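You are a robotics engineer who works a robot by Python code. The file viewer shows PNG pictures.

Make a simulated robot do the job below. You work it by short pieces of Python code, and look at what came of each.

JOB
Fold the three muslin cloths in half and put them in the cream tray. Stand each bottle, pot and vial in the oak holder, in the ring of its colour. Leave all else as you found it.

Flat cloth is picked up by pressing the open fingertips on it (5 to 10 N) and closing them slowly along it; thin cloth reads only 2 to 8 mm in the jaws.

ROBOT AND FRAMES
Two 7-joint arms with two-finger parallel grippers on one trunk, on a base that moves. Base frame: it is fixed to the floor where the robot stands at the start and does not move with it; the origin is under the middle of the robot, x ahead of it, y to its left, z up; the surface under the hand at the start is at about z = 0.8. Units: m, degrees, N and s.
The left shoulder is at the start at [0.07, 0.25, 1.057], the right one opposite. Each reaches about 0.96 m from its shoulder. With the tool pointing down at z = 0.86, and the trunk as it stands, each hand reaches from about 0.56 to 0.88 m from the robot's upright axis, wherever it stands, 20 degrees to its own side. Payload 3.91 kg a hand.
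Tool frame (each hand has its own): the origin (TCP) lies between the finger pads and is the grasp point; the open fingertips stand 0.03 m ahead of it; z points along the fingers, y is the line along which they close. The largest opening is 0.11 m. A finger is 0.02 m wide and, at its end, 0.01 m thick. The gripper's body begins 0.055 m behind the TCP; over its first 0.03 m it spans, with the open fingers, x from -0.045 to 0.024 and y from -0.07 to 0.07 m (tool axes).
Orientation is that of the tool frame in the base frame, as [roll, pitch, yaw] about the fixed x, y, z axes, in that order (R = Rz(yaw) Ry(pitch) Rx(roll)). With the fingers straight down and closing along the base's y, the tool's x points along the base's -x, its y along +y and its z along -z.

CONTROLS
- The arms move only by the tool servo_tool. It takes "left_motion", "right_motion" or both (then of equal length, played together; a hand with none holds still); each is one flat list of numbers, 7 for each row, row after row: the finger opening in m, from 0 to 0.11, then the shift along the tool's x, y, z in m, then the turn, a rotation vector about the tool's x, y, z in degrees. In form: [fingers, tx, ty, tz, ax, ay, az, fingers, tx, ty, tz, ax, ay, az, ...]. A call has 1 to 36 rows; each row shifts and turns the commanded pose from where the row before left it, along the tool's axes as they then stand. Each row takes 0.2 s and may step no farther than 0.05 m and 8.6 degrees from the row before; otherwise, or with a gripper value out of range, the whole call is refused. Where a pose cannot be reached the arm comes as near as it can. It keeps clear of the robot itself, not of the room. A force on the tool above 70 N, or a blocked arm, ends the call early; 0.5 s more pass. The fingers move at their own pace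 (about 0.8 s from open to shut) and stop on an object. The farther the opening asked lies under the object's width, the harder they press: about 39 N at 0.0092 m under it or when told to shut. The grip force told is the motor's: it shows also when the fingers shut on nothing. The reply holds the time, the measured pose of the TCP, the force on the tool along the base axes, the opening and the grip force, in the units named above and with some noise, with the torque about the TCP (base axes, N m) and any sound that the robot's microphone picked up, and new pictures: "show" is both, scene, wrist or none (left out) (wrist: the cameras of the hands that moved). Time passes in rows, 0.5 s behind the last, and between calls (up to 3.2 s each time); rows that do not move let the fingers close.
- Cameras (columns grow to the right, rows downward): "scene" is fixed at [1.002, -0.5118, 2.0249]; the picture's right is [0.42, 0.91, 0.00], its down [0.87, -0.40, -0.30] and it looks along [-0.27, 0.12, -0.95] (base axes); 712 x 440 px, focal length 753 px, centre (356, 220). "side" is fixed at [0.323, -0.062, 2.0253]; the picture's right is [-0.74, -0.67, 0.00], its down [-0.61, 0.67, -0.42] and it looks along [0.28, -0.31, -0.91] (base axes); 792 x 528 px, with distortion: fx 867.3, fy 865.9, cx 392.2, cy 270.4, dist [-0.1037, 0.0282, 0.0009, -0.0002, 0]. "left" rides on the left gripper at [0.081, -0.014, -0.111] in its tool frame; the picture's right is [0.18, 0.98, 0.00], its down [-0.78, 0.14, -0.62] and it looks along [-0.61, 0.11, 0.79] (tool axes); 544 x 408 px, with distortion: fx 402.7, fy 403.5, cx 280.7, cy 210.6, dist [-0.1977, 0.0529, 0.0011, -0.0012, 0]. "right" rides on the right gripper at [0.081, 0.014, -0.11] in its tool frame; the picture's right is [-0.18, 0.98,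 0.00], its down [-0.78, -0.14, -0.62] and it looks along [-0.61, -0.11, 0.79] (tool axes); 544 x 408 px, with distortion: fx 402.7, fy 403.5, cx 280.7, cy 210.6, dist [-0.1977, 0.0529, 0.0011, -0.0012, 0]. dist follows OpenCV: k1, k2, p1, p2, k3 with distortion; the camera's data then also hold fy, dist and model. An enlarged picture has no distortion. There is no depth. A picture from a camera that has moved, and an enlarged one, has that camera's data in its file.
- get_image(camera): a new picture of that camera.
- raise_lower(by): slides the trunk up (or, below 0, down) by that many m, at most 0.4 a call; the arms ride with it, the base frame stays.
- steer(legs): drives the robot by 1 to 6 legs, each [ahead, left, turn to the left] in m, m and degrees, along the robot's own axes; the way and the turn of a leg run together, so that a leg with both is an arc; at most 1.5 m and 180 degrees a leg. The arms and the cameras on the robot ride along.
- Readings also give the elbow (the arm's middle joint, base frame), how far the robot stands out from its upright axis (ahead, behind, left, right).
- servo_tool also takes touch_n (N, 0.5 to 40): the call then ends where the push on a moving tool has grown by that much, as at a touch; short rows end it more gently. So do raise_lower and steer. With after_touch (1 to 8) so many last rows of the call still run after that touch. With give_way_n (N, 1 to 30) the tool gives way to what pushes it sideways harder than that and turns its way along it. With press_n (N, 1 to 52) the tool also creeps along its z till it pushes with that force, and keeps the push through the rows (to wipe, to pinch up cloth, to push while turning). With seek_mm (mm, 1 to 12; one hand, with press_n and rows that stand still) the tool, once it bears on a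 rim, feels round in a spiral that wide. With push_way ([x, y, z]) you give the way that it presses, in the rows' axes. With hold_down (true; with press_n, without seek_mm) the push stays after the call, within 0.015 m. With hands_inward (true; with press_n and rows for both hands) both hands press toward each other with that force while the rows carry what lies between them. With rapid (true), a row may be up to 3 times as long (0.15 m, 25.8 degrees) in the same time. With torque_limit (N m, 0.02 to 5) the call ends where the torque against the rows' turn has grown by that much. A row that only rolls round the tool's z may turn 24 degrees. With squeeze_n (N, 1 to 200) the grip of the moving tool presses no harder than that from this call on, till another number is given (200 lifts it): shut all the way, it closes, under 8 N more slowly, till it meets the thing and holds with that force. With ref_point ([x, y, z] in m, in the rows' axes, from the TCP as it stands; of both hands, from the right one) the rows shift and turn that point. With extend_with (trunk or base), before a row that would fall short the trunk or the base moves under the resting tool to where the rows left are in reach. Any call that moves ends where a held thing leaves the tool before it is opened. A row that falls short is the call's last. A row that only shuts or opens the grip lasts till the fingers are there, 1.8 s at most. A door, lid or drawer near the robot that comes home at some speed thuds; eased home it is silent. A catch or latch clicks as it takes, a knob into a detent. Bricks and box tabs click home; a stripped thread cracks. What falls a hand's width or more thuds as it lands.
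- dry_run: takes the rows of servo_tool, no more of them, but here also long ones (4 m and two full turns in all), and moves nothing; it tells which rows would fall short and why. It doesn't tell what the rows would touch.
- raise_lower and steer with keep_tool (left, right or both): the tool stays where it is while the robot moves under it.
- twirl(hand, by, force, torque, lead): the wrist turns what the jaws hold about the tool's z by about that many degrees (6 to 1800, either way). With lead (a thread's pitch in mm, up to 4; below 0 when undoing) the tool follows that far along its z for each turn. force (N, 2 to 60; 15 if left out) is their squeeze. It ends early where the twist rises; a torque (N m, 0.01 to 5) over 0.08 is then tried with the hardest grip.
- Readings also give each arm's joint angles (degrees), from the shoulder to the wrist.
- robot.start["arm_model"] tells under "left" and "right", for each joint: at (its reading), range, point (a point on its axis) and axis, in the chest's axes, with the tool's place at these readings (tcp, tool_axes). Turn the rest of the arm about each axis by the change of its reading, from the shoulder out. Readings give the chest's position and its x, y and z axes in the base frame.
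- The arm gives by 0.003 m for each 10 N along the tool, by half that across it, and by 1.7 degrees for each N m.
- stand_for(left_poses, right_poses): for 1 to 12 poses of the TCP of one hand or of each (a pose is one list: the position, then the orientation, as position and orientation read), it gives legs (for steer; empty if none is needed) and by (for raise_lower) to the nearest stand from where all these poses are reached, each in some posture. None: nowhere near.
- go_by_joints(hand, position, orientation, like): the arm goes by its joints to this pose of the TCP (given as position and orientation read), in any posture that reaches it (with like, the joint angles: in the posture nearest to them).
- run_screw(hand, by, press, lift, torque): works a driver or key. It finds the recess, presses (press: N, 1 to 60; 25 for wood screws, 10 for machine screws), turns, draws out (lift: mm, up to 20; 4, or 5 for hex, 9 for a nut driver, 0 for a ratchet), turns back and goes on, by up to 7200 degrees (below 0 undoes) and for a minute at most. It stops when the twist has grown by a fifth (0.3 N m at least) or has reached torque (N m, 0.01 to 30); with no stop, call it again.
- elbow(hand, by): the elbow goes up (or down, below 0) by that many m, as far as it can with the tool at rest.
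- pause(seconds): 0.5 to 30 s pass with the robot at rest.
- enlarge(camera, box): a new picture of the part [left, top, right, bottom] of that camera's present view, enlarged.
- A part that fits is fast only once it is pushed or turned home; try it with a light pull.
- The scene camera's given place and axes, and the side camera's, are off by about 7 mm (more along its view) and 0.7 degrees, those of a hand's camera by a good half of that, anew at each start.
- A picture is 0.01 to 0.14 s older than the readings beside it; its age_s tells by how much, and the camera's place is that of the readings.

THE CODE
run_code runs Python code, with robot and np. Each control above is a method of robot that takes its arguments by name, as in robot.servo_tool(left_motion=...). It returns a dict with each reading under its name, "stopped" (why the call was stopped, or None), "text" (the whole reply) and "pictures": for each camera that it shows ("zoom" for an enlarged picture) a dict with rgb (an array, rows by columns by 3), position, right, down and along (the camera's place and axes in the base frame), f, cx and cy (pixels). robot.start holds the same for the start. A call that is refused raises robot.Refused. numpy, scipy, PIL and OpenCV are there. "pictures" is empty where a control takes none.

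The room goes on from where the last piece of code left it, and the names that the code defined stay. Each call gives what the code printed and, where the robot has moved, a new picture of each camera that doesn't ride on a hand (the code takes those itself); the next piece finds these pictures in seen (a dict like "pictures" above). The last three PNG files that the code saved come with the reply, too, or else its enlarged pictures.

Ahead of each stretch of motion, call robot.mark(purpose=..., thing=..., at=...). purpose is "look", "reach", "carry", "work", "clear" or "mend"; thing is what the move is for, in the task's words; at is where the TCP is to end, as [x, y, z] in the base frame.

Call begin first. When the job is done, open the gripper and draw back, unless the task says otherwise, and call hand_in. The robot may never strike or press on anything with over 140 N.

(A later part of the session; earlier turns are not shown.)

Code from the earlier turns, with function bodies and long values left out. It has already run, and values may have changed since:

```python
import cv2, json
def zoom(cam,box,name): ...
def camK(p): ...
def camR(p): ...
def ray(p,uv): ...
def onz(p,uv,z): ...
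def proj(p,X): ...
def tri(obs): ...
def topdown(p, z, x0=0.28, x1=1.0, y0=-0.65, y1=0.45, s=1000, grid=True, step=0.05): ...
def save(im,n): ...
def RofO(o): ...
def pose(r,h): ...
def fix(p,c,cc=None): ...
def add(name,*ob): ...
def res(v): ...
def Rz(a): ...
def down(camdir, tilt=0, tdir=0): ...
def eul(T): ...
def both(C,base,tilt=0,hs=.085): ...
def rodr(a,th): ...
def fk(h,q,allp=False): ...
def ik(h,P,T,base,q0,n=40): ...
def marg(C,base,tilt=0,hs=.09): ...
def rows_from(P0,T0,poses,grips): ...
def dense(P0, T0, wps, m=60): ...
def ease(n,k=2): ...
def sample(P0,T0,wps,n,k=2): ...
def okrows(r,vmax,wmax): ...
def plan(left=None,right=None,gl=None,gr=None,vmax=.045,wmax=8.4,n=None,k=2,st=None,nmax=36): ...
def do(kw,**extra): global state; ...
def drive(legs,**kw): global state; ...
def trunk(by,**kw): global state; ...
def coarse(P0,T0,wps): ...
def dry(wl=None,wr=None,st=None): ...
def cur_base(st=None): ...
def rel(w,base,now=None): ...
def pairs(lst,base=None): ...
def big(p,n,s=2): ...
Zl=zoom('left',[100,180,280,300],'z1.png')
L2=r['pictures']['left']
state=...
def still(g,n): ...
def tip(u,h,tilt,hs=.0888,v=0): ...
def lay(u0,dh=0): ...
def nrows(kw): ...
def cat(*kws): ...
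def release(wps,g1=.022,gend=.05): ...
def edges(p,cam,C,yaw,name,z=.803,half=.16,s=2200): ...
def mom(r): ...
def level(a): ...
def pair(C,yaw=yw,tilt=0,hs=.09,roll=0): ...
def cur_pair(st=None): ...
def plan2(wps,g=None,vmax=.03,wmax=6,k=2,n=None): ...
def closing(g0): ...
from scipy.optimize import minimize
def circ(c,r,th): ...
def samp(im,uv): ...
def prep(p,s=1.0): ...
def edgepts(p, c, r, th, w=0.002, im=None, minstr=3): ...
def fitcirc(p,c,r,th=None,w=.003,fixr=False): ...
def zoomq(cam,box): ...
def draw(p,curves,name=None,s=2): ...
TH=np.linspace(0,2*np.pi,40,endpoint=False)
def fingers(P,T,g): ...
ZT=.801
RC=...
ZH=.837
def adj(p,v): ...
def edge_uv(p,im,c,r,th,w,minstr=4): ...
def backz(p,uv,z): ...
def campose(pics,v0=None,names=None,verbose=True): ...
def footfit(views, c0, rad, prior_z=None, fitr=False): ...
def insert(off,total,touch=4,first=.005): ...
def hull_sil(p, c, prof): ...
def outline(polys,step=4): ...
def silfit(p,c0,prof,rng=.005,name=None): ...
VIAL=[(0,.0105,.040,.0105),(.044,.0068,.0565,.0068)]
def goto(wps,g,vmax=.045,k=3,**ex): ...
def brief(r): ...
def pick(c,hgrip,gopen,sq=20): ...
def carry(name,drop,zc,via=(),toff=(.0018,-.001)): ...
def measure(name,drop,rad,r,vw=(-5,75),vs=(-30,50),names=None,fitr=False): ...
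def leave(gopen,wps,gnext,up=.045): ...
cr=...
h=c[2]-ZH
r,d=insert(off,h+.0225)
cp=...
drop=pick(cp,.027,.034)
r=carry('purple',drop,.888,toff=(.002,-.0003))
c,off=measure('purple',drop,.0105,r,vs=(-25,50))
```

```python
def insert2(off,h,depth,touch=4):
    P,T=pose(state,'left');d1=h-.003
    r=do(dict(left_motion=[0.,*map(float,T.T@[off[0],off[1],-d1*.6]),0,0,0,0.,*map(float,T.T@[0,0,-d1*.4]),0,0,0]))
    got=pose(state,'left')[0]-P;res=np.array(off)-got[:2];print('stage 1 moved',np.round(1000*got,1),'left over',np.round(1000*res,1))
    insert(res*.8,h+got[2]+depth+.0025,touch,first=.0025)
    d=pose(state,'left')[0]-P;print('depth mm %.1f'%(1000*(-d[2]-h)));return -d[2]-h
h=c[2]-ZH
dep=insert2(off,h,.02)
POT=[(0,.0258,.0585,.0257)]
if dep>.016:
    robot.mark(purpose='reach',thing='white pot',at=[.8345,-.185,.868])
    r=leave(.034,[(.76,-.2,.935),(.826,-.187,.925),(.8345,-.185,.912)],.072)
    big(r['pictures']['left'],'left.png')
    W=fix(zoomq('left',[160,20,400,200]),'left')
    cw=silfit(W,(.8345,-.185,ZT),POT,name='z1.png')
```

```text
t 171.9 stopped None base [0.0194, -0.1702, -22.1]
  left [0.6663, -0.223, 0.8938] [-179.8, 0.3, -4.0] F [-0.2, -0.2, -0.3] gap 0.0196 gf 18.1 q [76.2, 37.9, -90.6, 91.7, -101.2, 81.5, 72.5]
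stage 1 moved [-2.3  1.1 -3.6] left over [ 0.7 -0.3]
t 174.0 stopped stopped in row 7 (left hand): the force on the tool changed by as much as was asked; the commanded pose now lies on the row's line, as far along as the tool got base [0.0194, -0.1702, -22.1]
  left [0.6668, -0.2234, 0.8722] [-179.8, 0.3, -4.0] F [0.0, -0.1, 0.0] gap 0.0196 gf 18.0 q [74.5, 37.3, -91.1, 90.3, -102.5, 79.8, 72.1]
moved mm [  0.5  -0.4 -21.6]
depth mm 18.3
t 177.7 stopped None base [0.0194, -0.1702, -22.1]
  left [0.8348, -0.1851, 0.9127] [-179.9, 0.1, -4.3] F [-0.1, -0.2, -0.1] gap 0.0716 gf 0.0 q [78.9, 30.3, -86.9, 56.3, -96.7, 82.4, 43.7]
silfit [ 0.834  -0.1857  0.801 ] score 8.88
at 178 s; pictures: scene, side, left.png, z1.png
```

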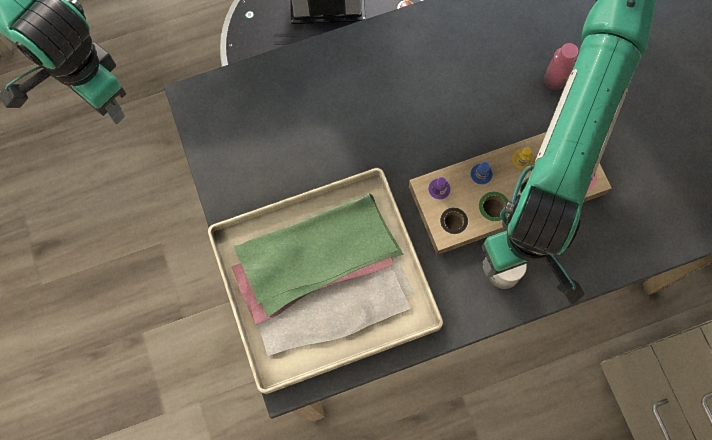

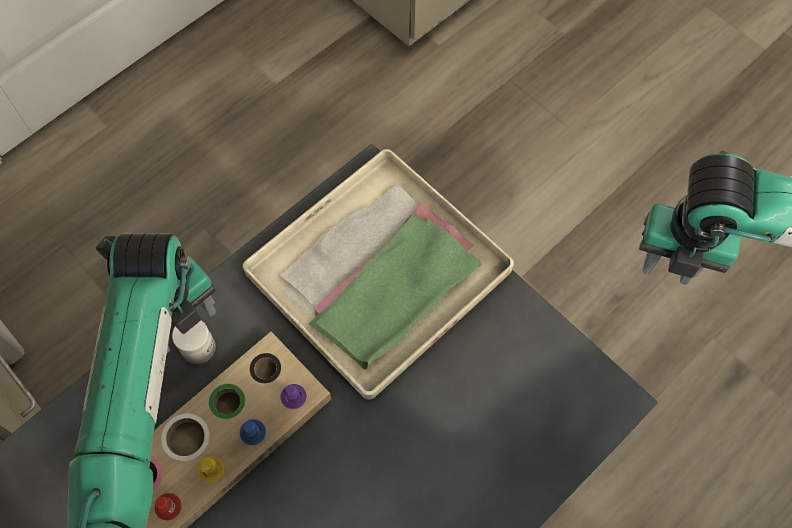

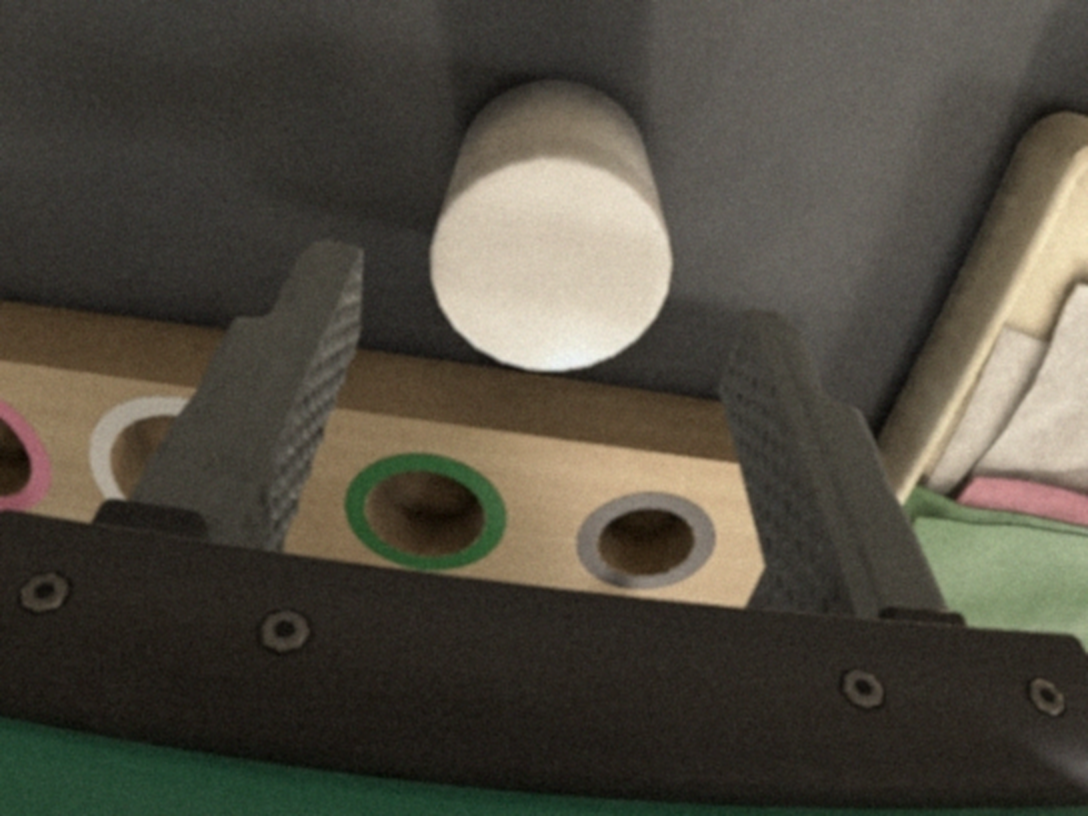

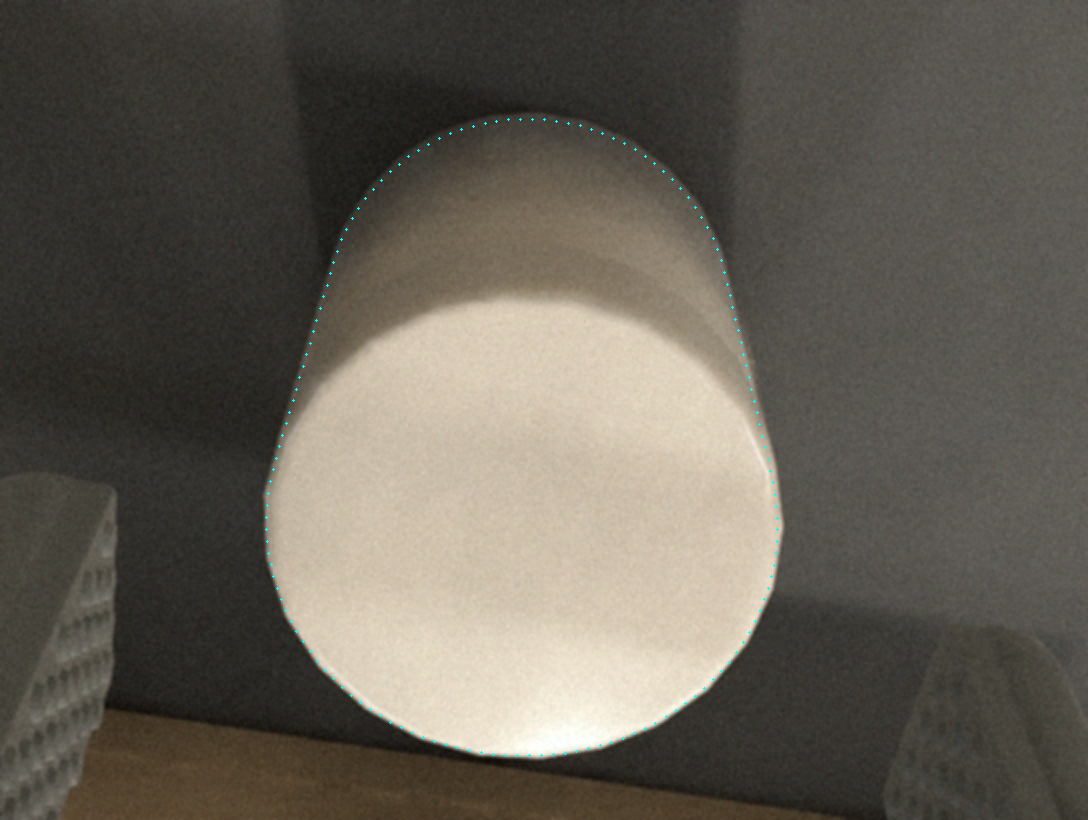

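```python
drop=pick(cw+[.0004,0,0],.033,.066,sq=22);print(drop)
robot.mark(purpose='carry',thing='white pot',at=[*RC['white'][:2],.872])
r=carry('white',drop,.858,toff=(.0015,0))
c,off=measure('white',drop,.026,r,vw=(-5,75),vs=(-25,55),fitr=False)
```

```text
t 178.9 stopped None base [0.0194, -0.1702, -22.1]
  left [0.8342, -0.1853, 0.864] [180.0, -0.2, -4.3] F [0.1, -0.4, 0.3] gap 0.0668 gf 0.2 q [75.3, 28.8, -87.5, 53.2, -97.9, 78.2, 42.5]
t 180.3 stopped None base [0.0194, -0.1702, -22.1]
  left [0.834, -0.1853, 0.864] [-179.9, -0.3, -4.3] F [0.4, 0.7, 0.4] gap 0.0516 gf 23.0 q [75.3, 28.7, -87.6, 53.2, -97.9, 78.2, 42.5]
0.06299999999999994
t 182.3 stopped None base [0.0194, -0.1702, -22.1]
  left [0.7373, -0.0777, 0.9049] [179.8, -0.1, -4.4] F [-0.2, -0.1, -1.3] gap 0.0512 gf 23.2 q [76.3, 52.5, -88.7, 88.5, -98.2, 79.9, 54.0]
campose [-1.3  0.4  2.6] [-0.09  0.18 -0.22] inl 126 of 148 med 0.10 mm
expected [ 0.7364 -0.0781  0.8453]
foot [ 0.7363 -0.0786  0.8451] r 0.0260 inl 76 of 81 [40, 40]
offset mm [-0.3337  0.0886] height mm 8.1
at 182 s; pictures: scene, side, z1.png, z2.png
```

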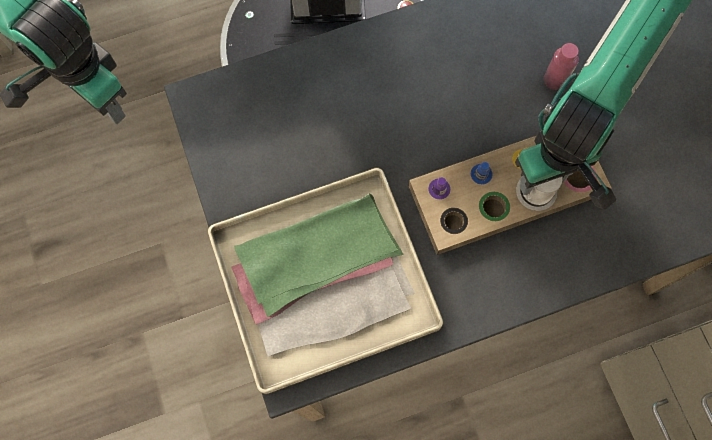

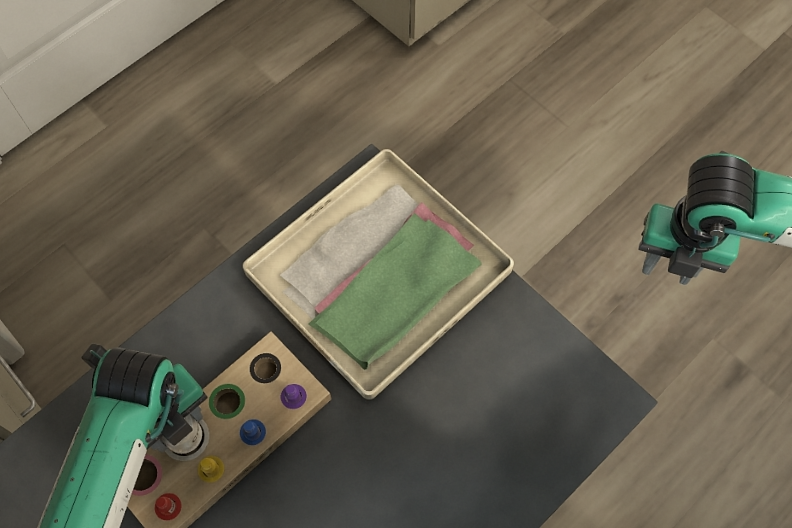

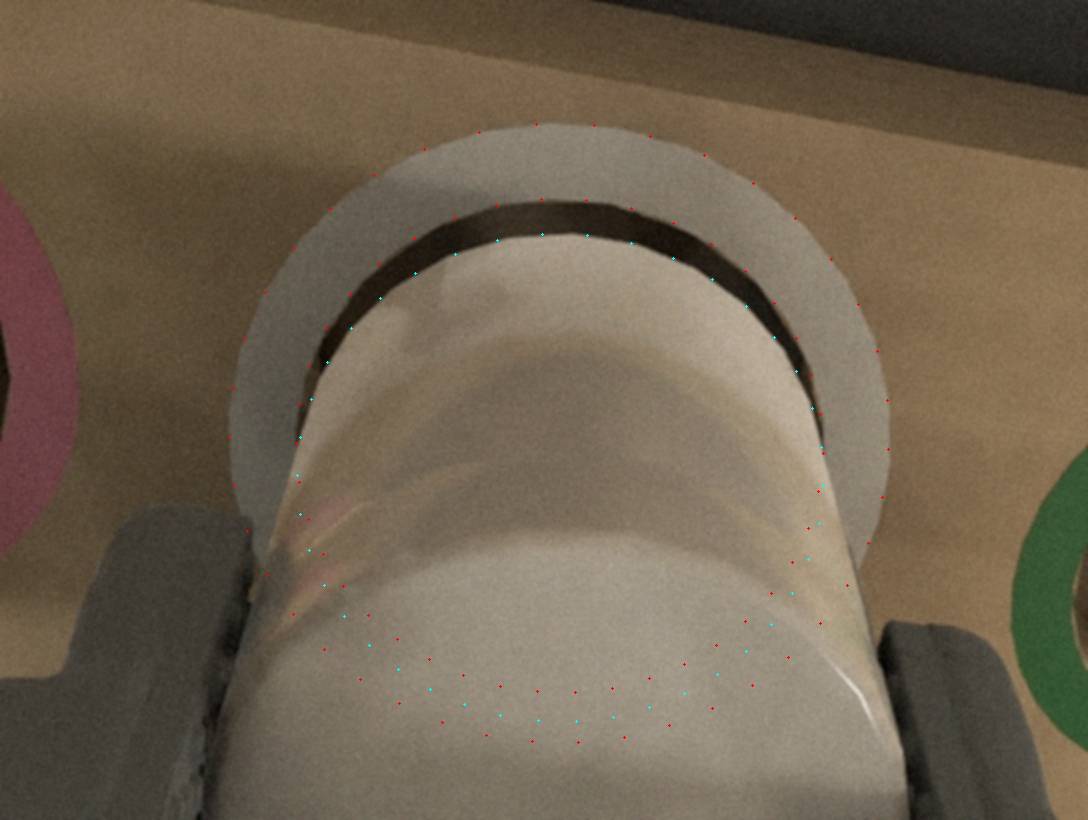

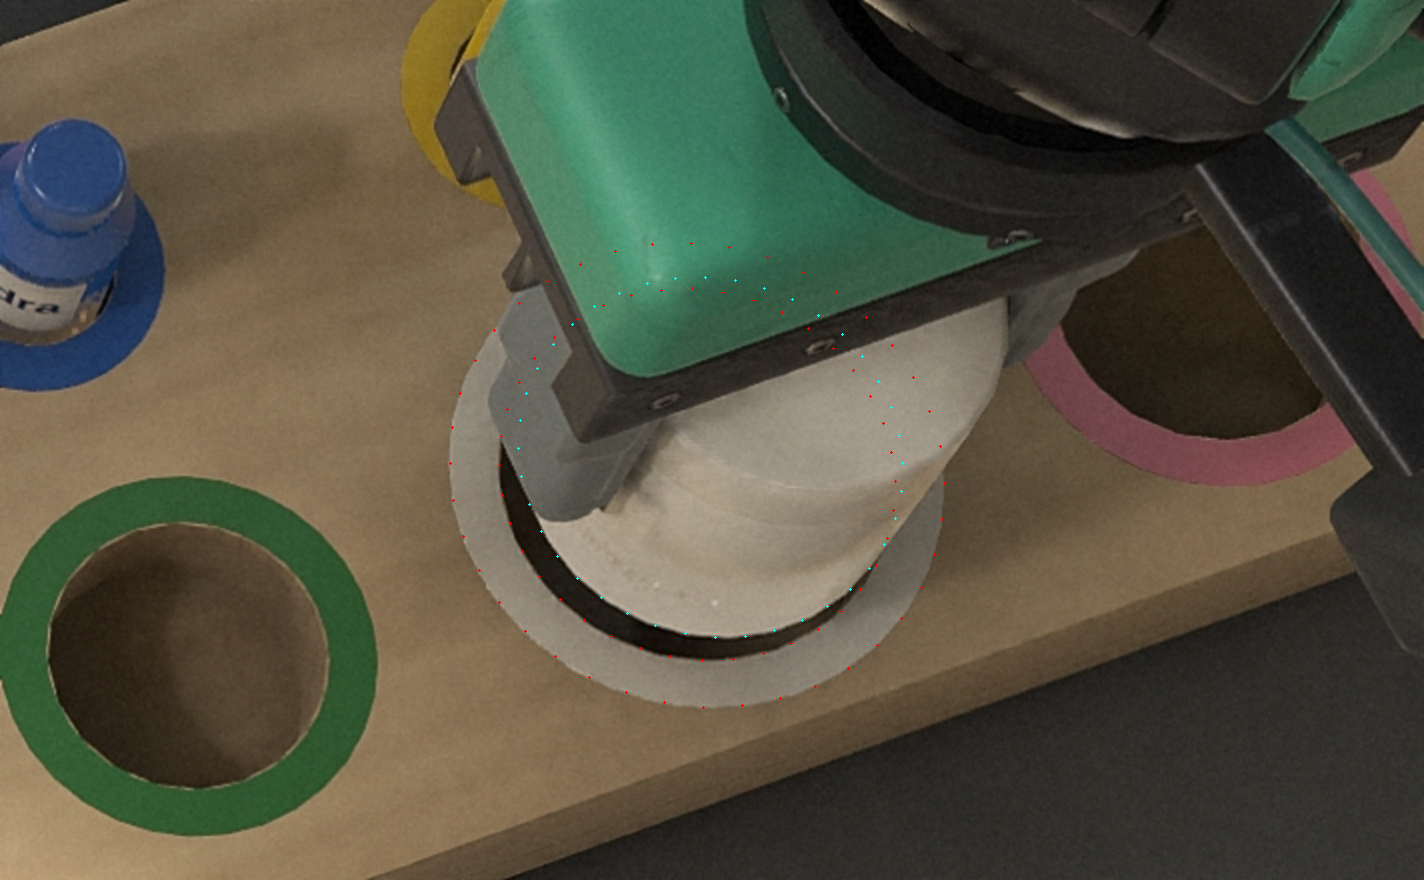

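```python
h=c[2]-ZH
dep=insert2(off,h,.027)
Xb,e=tri([(fix(Zl,'left'),(311,322)),(fix(L2,'left'),(1063/2,99/2))]);print('black cap',Xb,e)
if dep>.016:
    robot.mark(purpose='reach',thing='black bottle',at=[Xb[0],Xb[1],.875])
    zh=max(Xb[2],.88)+.06
    r=leave(.064,[(.715,.08,.97),(.66,.31,.975),(Xb[0],Xb[1],zh)],.046,up=.05)
    big(r['pictures']['left'],'left.png')
    Wb=fix(zoomq('left',[160,20,400,200]),'left');big(Wb,'z1.png')
```

```text
t 183.0 stopped None base [0.0194, -0.1702, -22.1]
  left [0.7375, -0.078, 0.8998] [179.8, -0.1, -4.4] F [-0.2, 0.1, -1.5] gap 0.0512 gf 23.3 q [75.9, 52.4, -88.8, 88.2, -98.5, 79.4, 53.9]
stage 1 moved [ 0.2 -0.3 -5.1] left over [-0.5  0.4]
t 185.2 stopped stopped in row 9 (left hand): the force on the tool changed by as much as was asked; the commanded pose now lies on the row's line, as far along as the tool got base [0.0194, -0.1702, -22.1]
  left [0.7367, -0.0785, 0.8782] [179.8, -0.1, -4.4] F [0.1, -0.7, 0.1] gap 0.0512 gf 22.4 q [74.0, 51.8, -89.1, 87.2, -99.5, 77.5, 53.8]
moved mm [ -0.8  -0.5 -21.6]
depth mm 18.6
black cap [0.6433 0.3569 0.8787] [0.0008142450422606532, 0.0008142450422605513]
t 190.3 stopped None base [0.0194, -0.1702, -22.1]
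  left [0.6439, 0.3573, 0.9405] [-179.9, 0.0, -4.4] F [0.0, -0.1, 0.1] gap 0.0464 gf 0.2 q [74.8, 98.6, -91.0, 90.3, -87.8, 73.8, 8.7]
at 190 s; pictures: scene, side, left.png, z1.png
```

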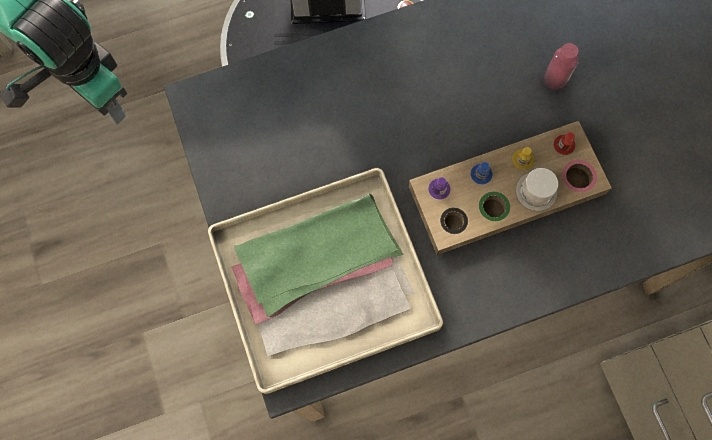

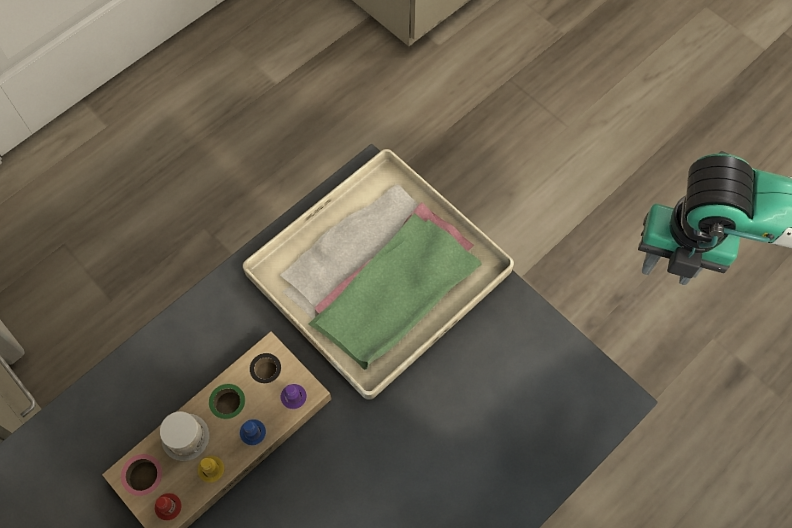

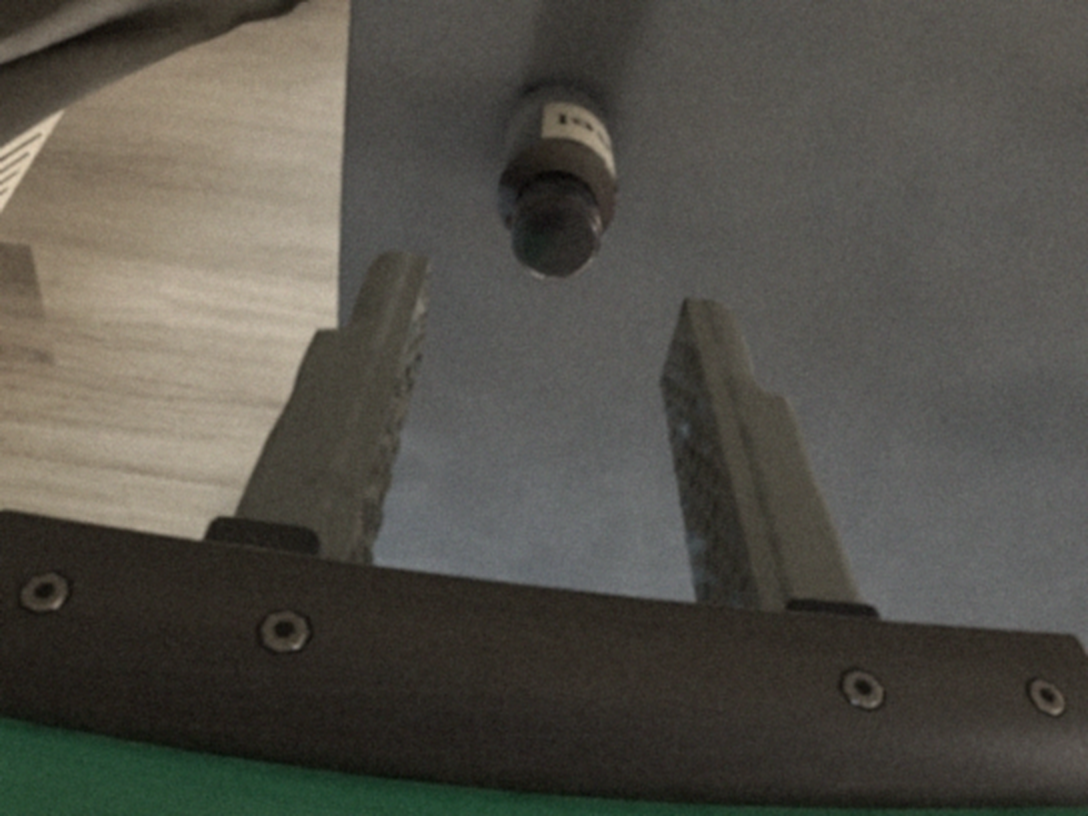

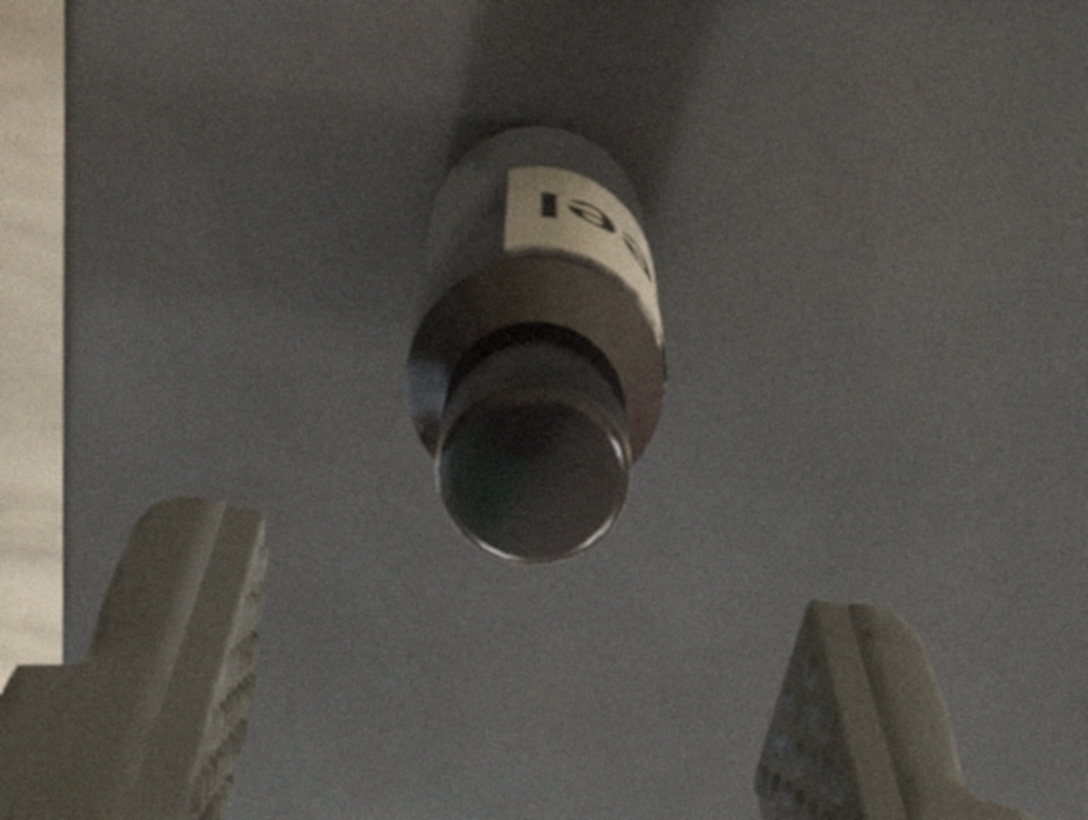

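```python
def shapefit(p,c0,r,zs,rc,zt,name):
    im=prep(p,1.5)
    def prof(v): return [(0,r,v[2],r),(v[2]+.005,v[3],v[4],v[3])]
    def sc(v):
        q,n=outline(hull_sil(p,[v[0],v[1],ZT],prof(v)),5)
        return -np.sqrt(np.linalg.norm(samp(im,q+2*n)-samp(im,q-2*n),axis=1)).mean()
    c=silfit(p,c0,prof([0,0,zs,rc,zt]));best=None
    for dzs in(-.004,0,.004):
      for dzt in(-.003,0,.003):
        v0=np.array([c[0],c[1],zs+dzs,rc,zt+dzt])
        s=minimize(sc,v0,method='Nelder-Mead',options=dict(initial_simplex=np.vstack([v0,v0+np.diag([.0007,.0007,.003,.0007,.003])]),xatol=1e-4,fatol=1e-3,maxfev=200))
        if best is None or s.fun<best.fun: best=s
    v=best.x;print('shape',v,best.fun)
    img=cv2.resize(p['rgb'],None,fx=2,fy=2,interpolation=cv2.INTER_CUBIC)
    for a in outline(hull_sil(p,[v[0],v[1],ZT],prof(v)),6)[0]: cv2.circle(img,(int(a[0]*2),int(a[1]*2)),1,(0,255,255),-1)
    for a in proj(p,circ((v[0],v[1],ZT+v[2]),r,TH)): cv2.circle(img,(int(a[0]*2),int(a[1]*2)),1,(255,0,0),-1)
    save(img,name);return v
vb=shapefit(Wb,(.6433,.3569,ZT),.015,.054,.0103,.078,'z1.png')
```

```text
silfit [0.6478 0.3559 0.801 ] score 4.34
shape [0.6461 0.3557 0.0524 0.0099 0.0749] -5.650131594825425
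at 190 s; pictures: z1.png
```

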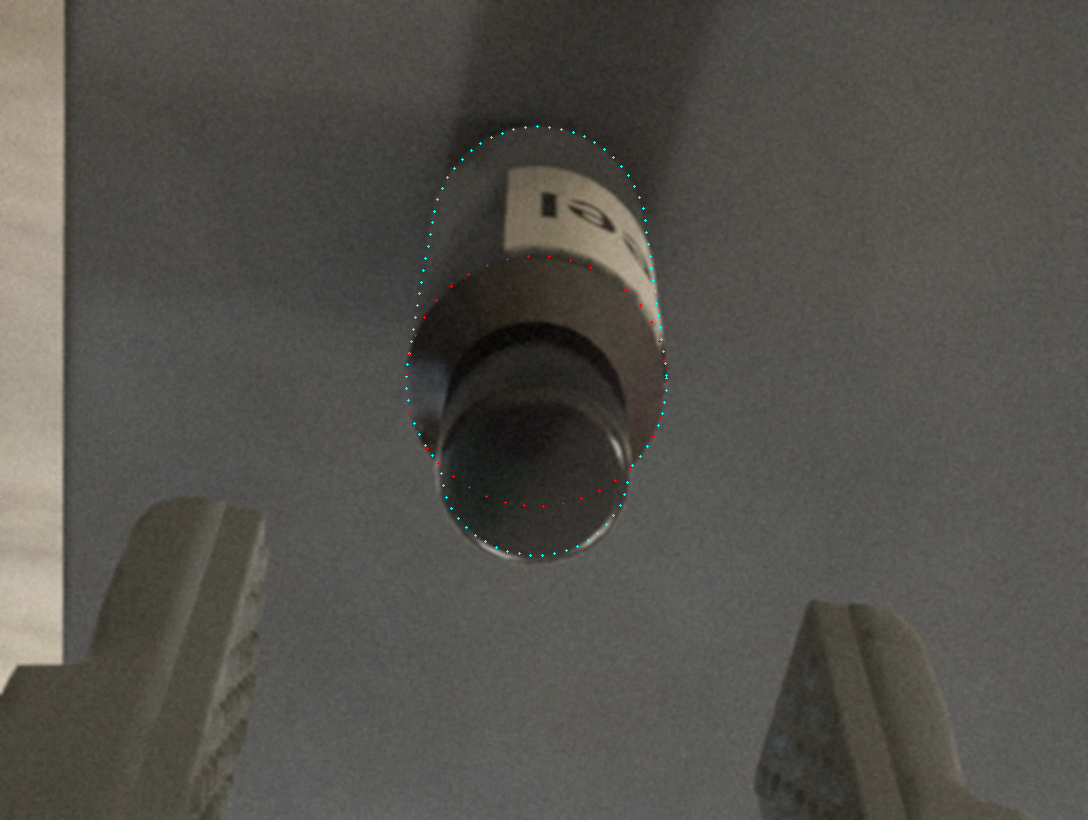

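```python
drop=pick(vb,.033,.044);print(drop)
robot.mark(purpose='carry',thing='black bottle',at=[*RC['black'][:2],.877])
r=carry('black',drop,.893,toff=(.0012,-.0003))
c,off=measure('black',drop,.015,r,vw=(-5,75),vs=(-25,50))
```

```text
t 191.7 stopped None base [0.0194, -0.1702, -22.1]
  left [0.6453, 0.356, 0.8633] [180.0, 0.1, -4.4] F [0.2, 0.0, 0.1] gap 0.0436 gf 0.0 q [68.7, 94.2, -96.5, 86.1, -86.3, 62.4, 8.3]
t 193.0 stopped None base [0.0194, -0.1702, -22.1]
  left [0.6454, 0.3563, 0.8638] [179.9, 0.4, -4.4] F [0.2, -0.2, -0.1] gap 0.0288 gf 17.5 q [68.7, 94.1, -96.4, 85.9, -86.0, 62.8, 8.1]
0.06279999999999997
t 198.8 stopped None base [0.0194, -0.1702, -22.1]
  left [0.7275, -0.2252, 0.9053] [179.9, -0.1, -4.4] F [-0.3, -0.2, -0.7] gap 0.0288 gf 17.3 q [77.6, 34.9, -88.9, 80.1, -99.2, 82.1, 63.1]
campose [-2.5  1.4  3.1] [-0.15 -0.26 -0.21] inl 133 of 154 med 0.09 mm
expected [ 0.7254 -0.2246  0.8464]
foot [ 0.7272 -0.2252  0.8465] r 0.0150 inl 51 of 68 [36, 31]
offset mm [-2.3889  0.1434] height mm 9.5
at 199 s; pictures: scene, side, z1.png, z2.png
```

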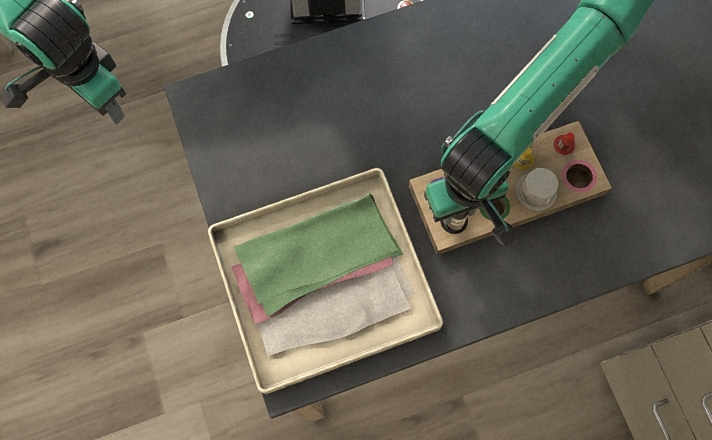

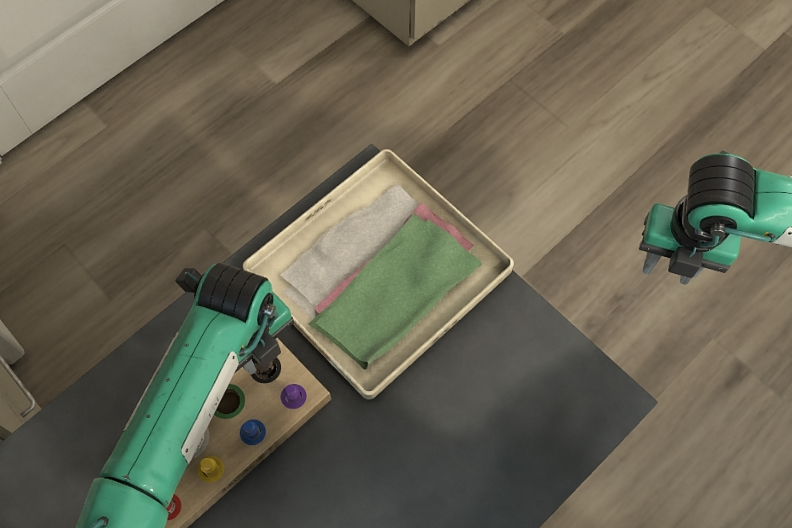

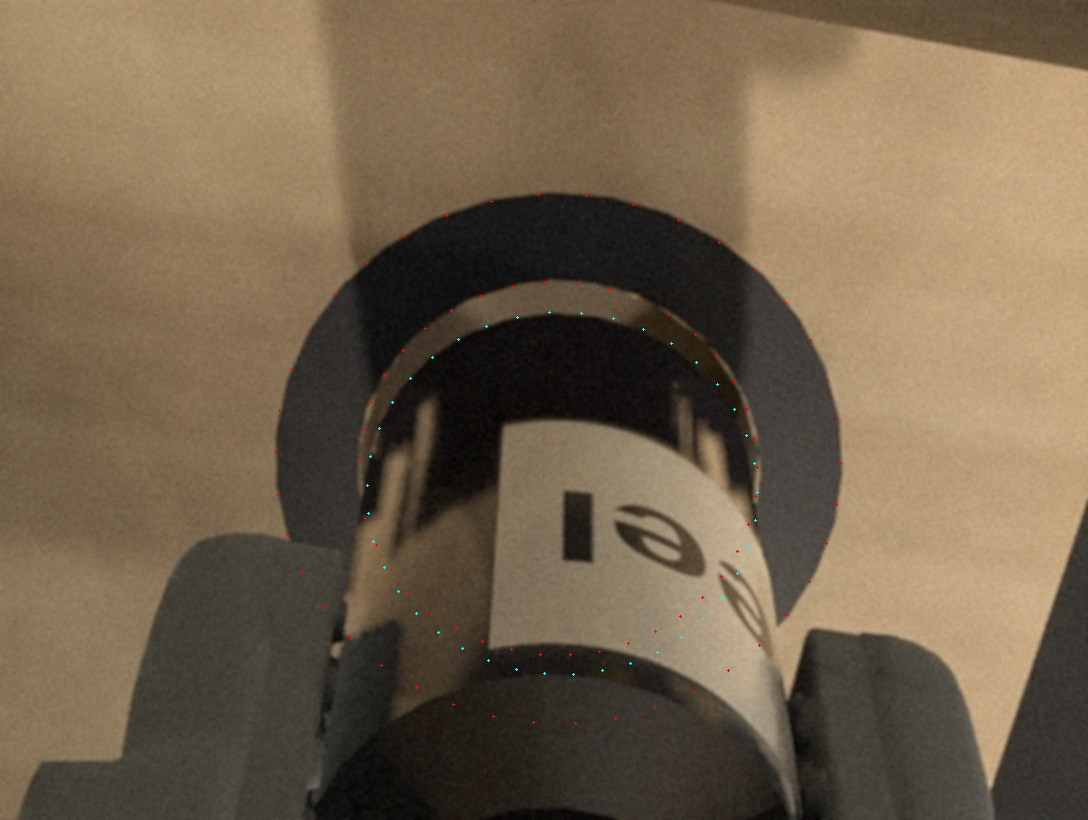

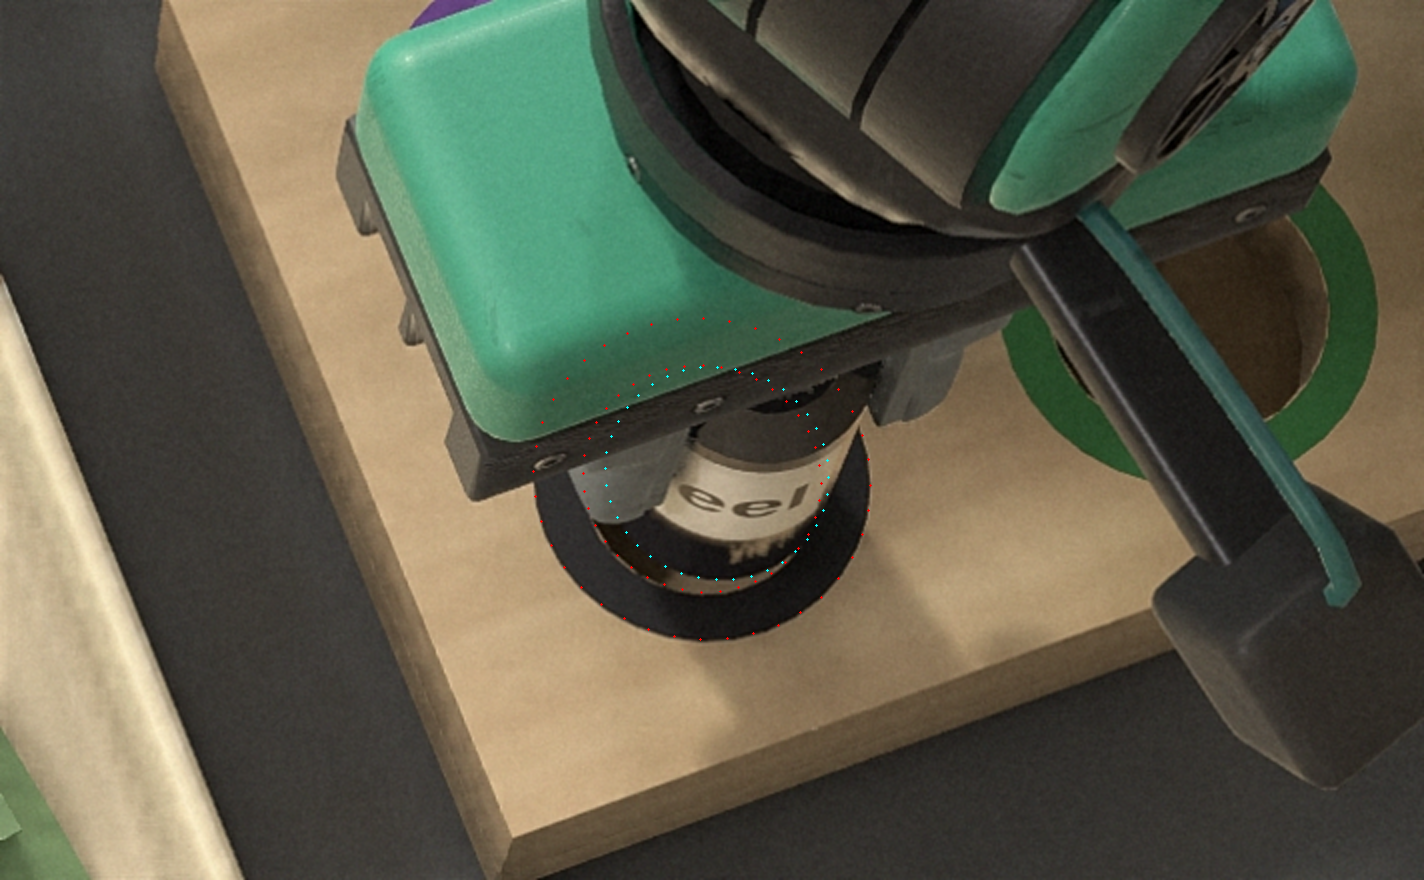

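```python
h=c[2]-ZH
dep=insert2(off,h,.022)
if dep>.016:
    robot.mark(purpose='reach',thing='green bottle',at=[.75,.35,.88])
    r=leave(.042,[(.73,-.15,.965),(.748,.30,.98),(.75,.35,.965)],.054,up=.06)
    big(r['pictures']['left'],'left.png')
    Wg=fix(zoomq('left',[160,5,400,185]),'left');big(Wg,'z1.png')
```

```text
t 199.6 stopped None base [0.0194, -0.1702, -22.1]
  left [0.7252, -0.2251, 0.8985] [179.9, -0.1, -4.4] F [-0.1, -0.4, -0.6] gap 0.0288 gf 17.0 q [77.1, 34.9, -89.1, 80.3, -99.6, 81.5, 63.4]
stage 1 moved [-2.3  0.1 -6.8] left over [-0.1  0. ]
t 201.7 stopped stopped in row 7 (left hand): the force on the tool changed by as much as was asked; the commanded pose now lies on the row's line, as far along as the tool got base [0.0194, -0.1702, -22.1]
  left [0.7253, -0.2251, 0.878] [179.9, -0.1, -4.4] F [-0.1, -0.3, -0.2] gap 0.0288 gf 16.8 q [75.5, 34.4, -89.5, 79.0, -100.6, 79.9, 62.9]
moved mm [  0.1   0.  -20.5]
depth mm 17.8
t 207.3 stopped None base [0.0194, -0.1702, -22.1]
  left [0.7471, 0.3507, 0.9661] [-179.9, -0.2, -4.1] F [-0.1, -0.2, 0.0] gap 0.0536 gf 0.1 q [73.4, 84.6, -81.4, 70.9, -89.0, 81.6, 3.8]
at 207 s; pictures: scene, side, left.png, z1.png
```

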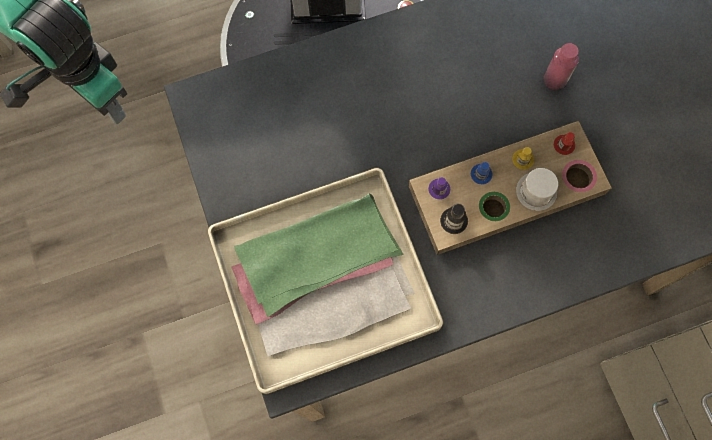

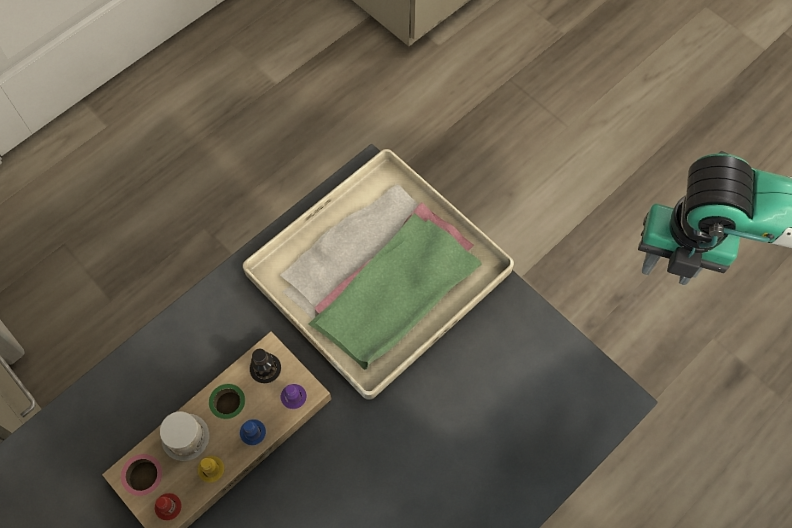

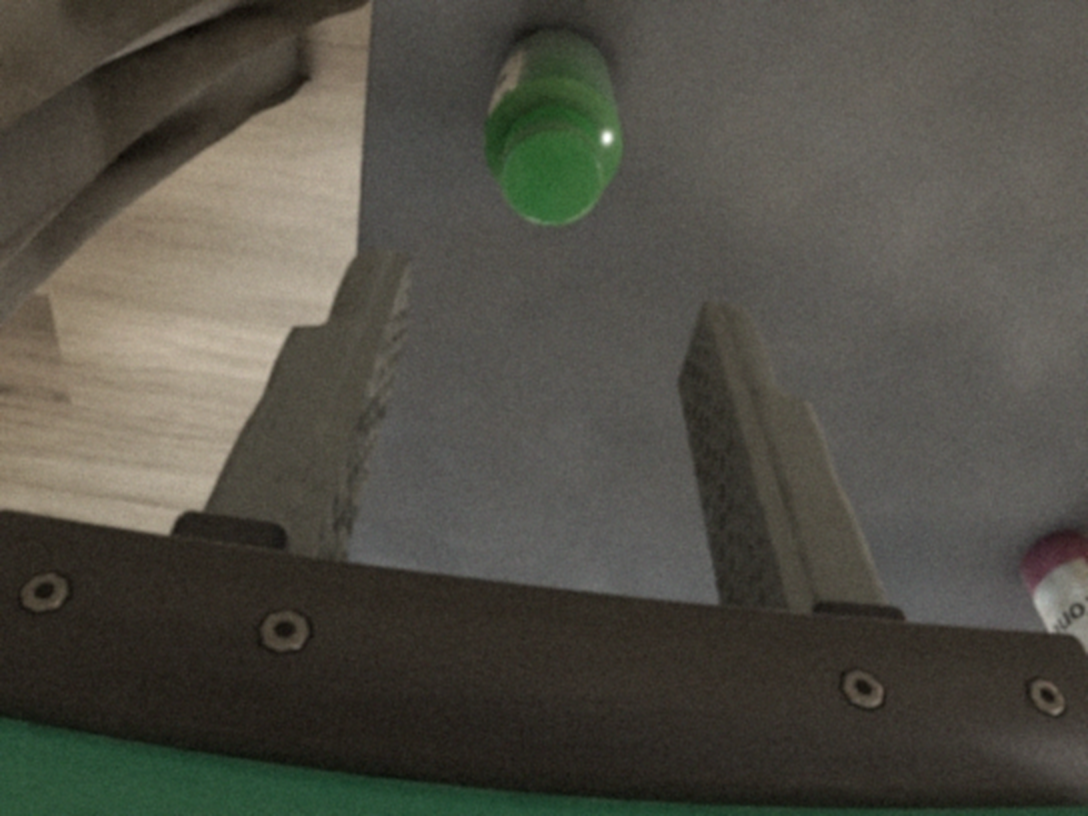

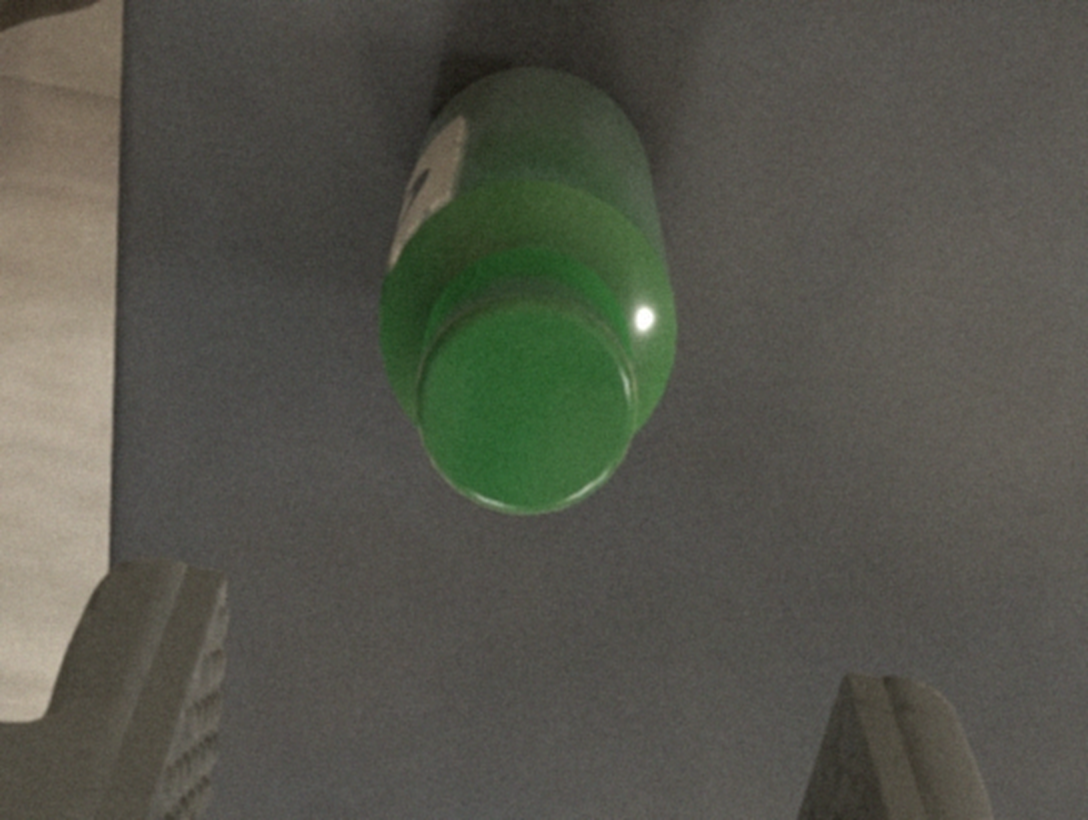

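```python
vg=shapefit(Wg,(.757,.349,ZT),.018,.066,.012,.094,'z1.png')
```

```text
silfit [0.7612 0.3512 0.801 ] score 3.58
shape [0.7582 0.3514 0.0626 0.0115 0.0886] -5.092423828247698
at 207 s; pictures: z1.png
```

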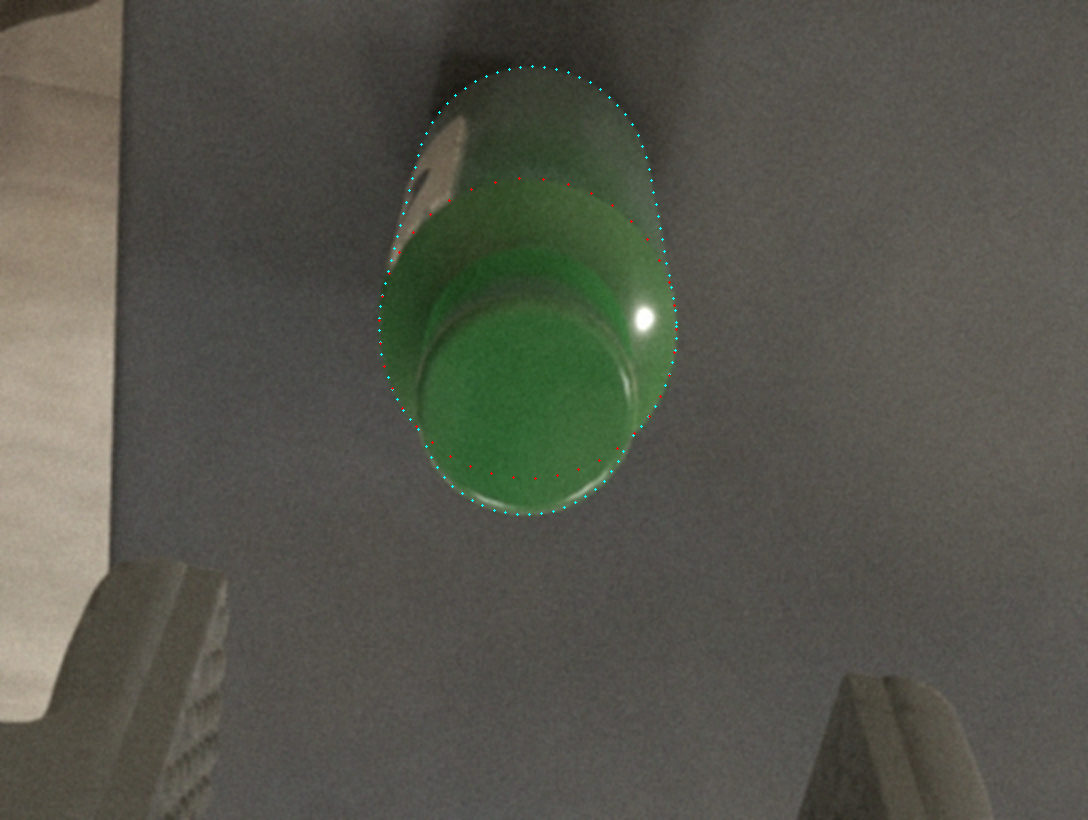

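```python
goto0=goto
r=goto([(vg[0],vg[1]+.0008,.925),(vg[0],vg[1]+.0008,ZT+.043+.03)],.05,vmax=.025,k=1)
r=do(dict(left_motion=still(0,2)),squeeze_n=22);drop=pose(r,'left')[0][2]-ZT;print(drop)
robot.mark(purpose='carry',thing='green bottle',at=[*RC['green'][:2],.887])
r=carry('green',drop,.893,toff=(.0005,0))
c,off=measure('green',drop,.018,r,vw=(-5,75),vs=(-25,50))
```

```text
t 208.8 stopped None base [0.0194, -0.1702, -22.1]
  left [0.7575, 0.3521, 0.8741] [179.9, 0.1, -4.1] F [-0.3, -0.3, 0.1] gap 0.0496 gf 0.1 q [70.1, 79.2, -90.8, 63.2, -83.8, 70.0, 0.7]
t 210.0 stopped None base [0.0194, -0.1702, -22.1]
  left [0.7584, 0.3521, 0.8748] [-179.8, 0.2, -4.1] F [0.1, -0.5, -0.2] gap 0.0348 gf 18.9 q [70.2, 79.0, -90.8, 63.1, -84.2, 70.3, 0.9]
0.07379999999999998
t 215.0 stopped None base [0.0194, -0.1702, -22.1]
  left [0.7293, -0.153, 0.9176] [179.9, -0.1, -4.5] F [0.1, 0.0, -1.0] gap 0.0348 gf 23.1 q [77.7, 44.3, -88.2, 86.6, -98.7, 82.5, 60.0]
campose [-1.3  0.2  2.5] [ 0.02  0.19 -0.26] inl 119 of 131 med 0.09 mm
expected [ 0.7284 -0.1536  0.8471]
foot [ 0.7281 -0.1533  0.8468] r 0.0180 inl 77 of 81 [40, 40]
offset mm [ 2.1488 -0.6368] height mm 9.8
at 215 s; pictures: scene, side, z1.png, z2.png
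```

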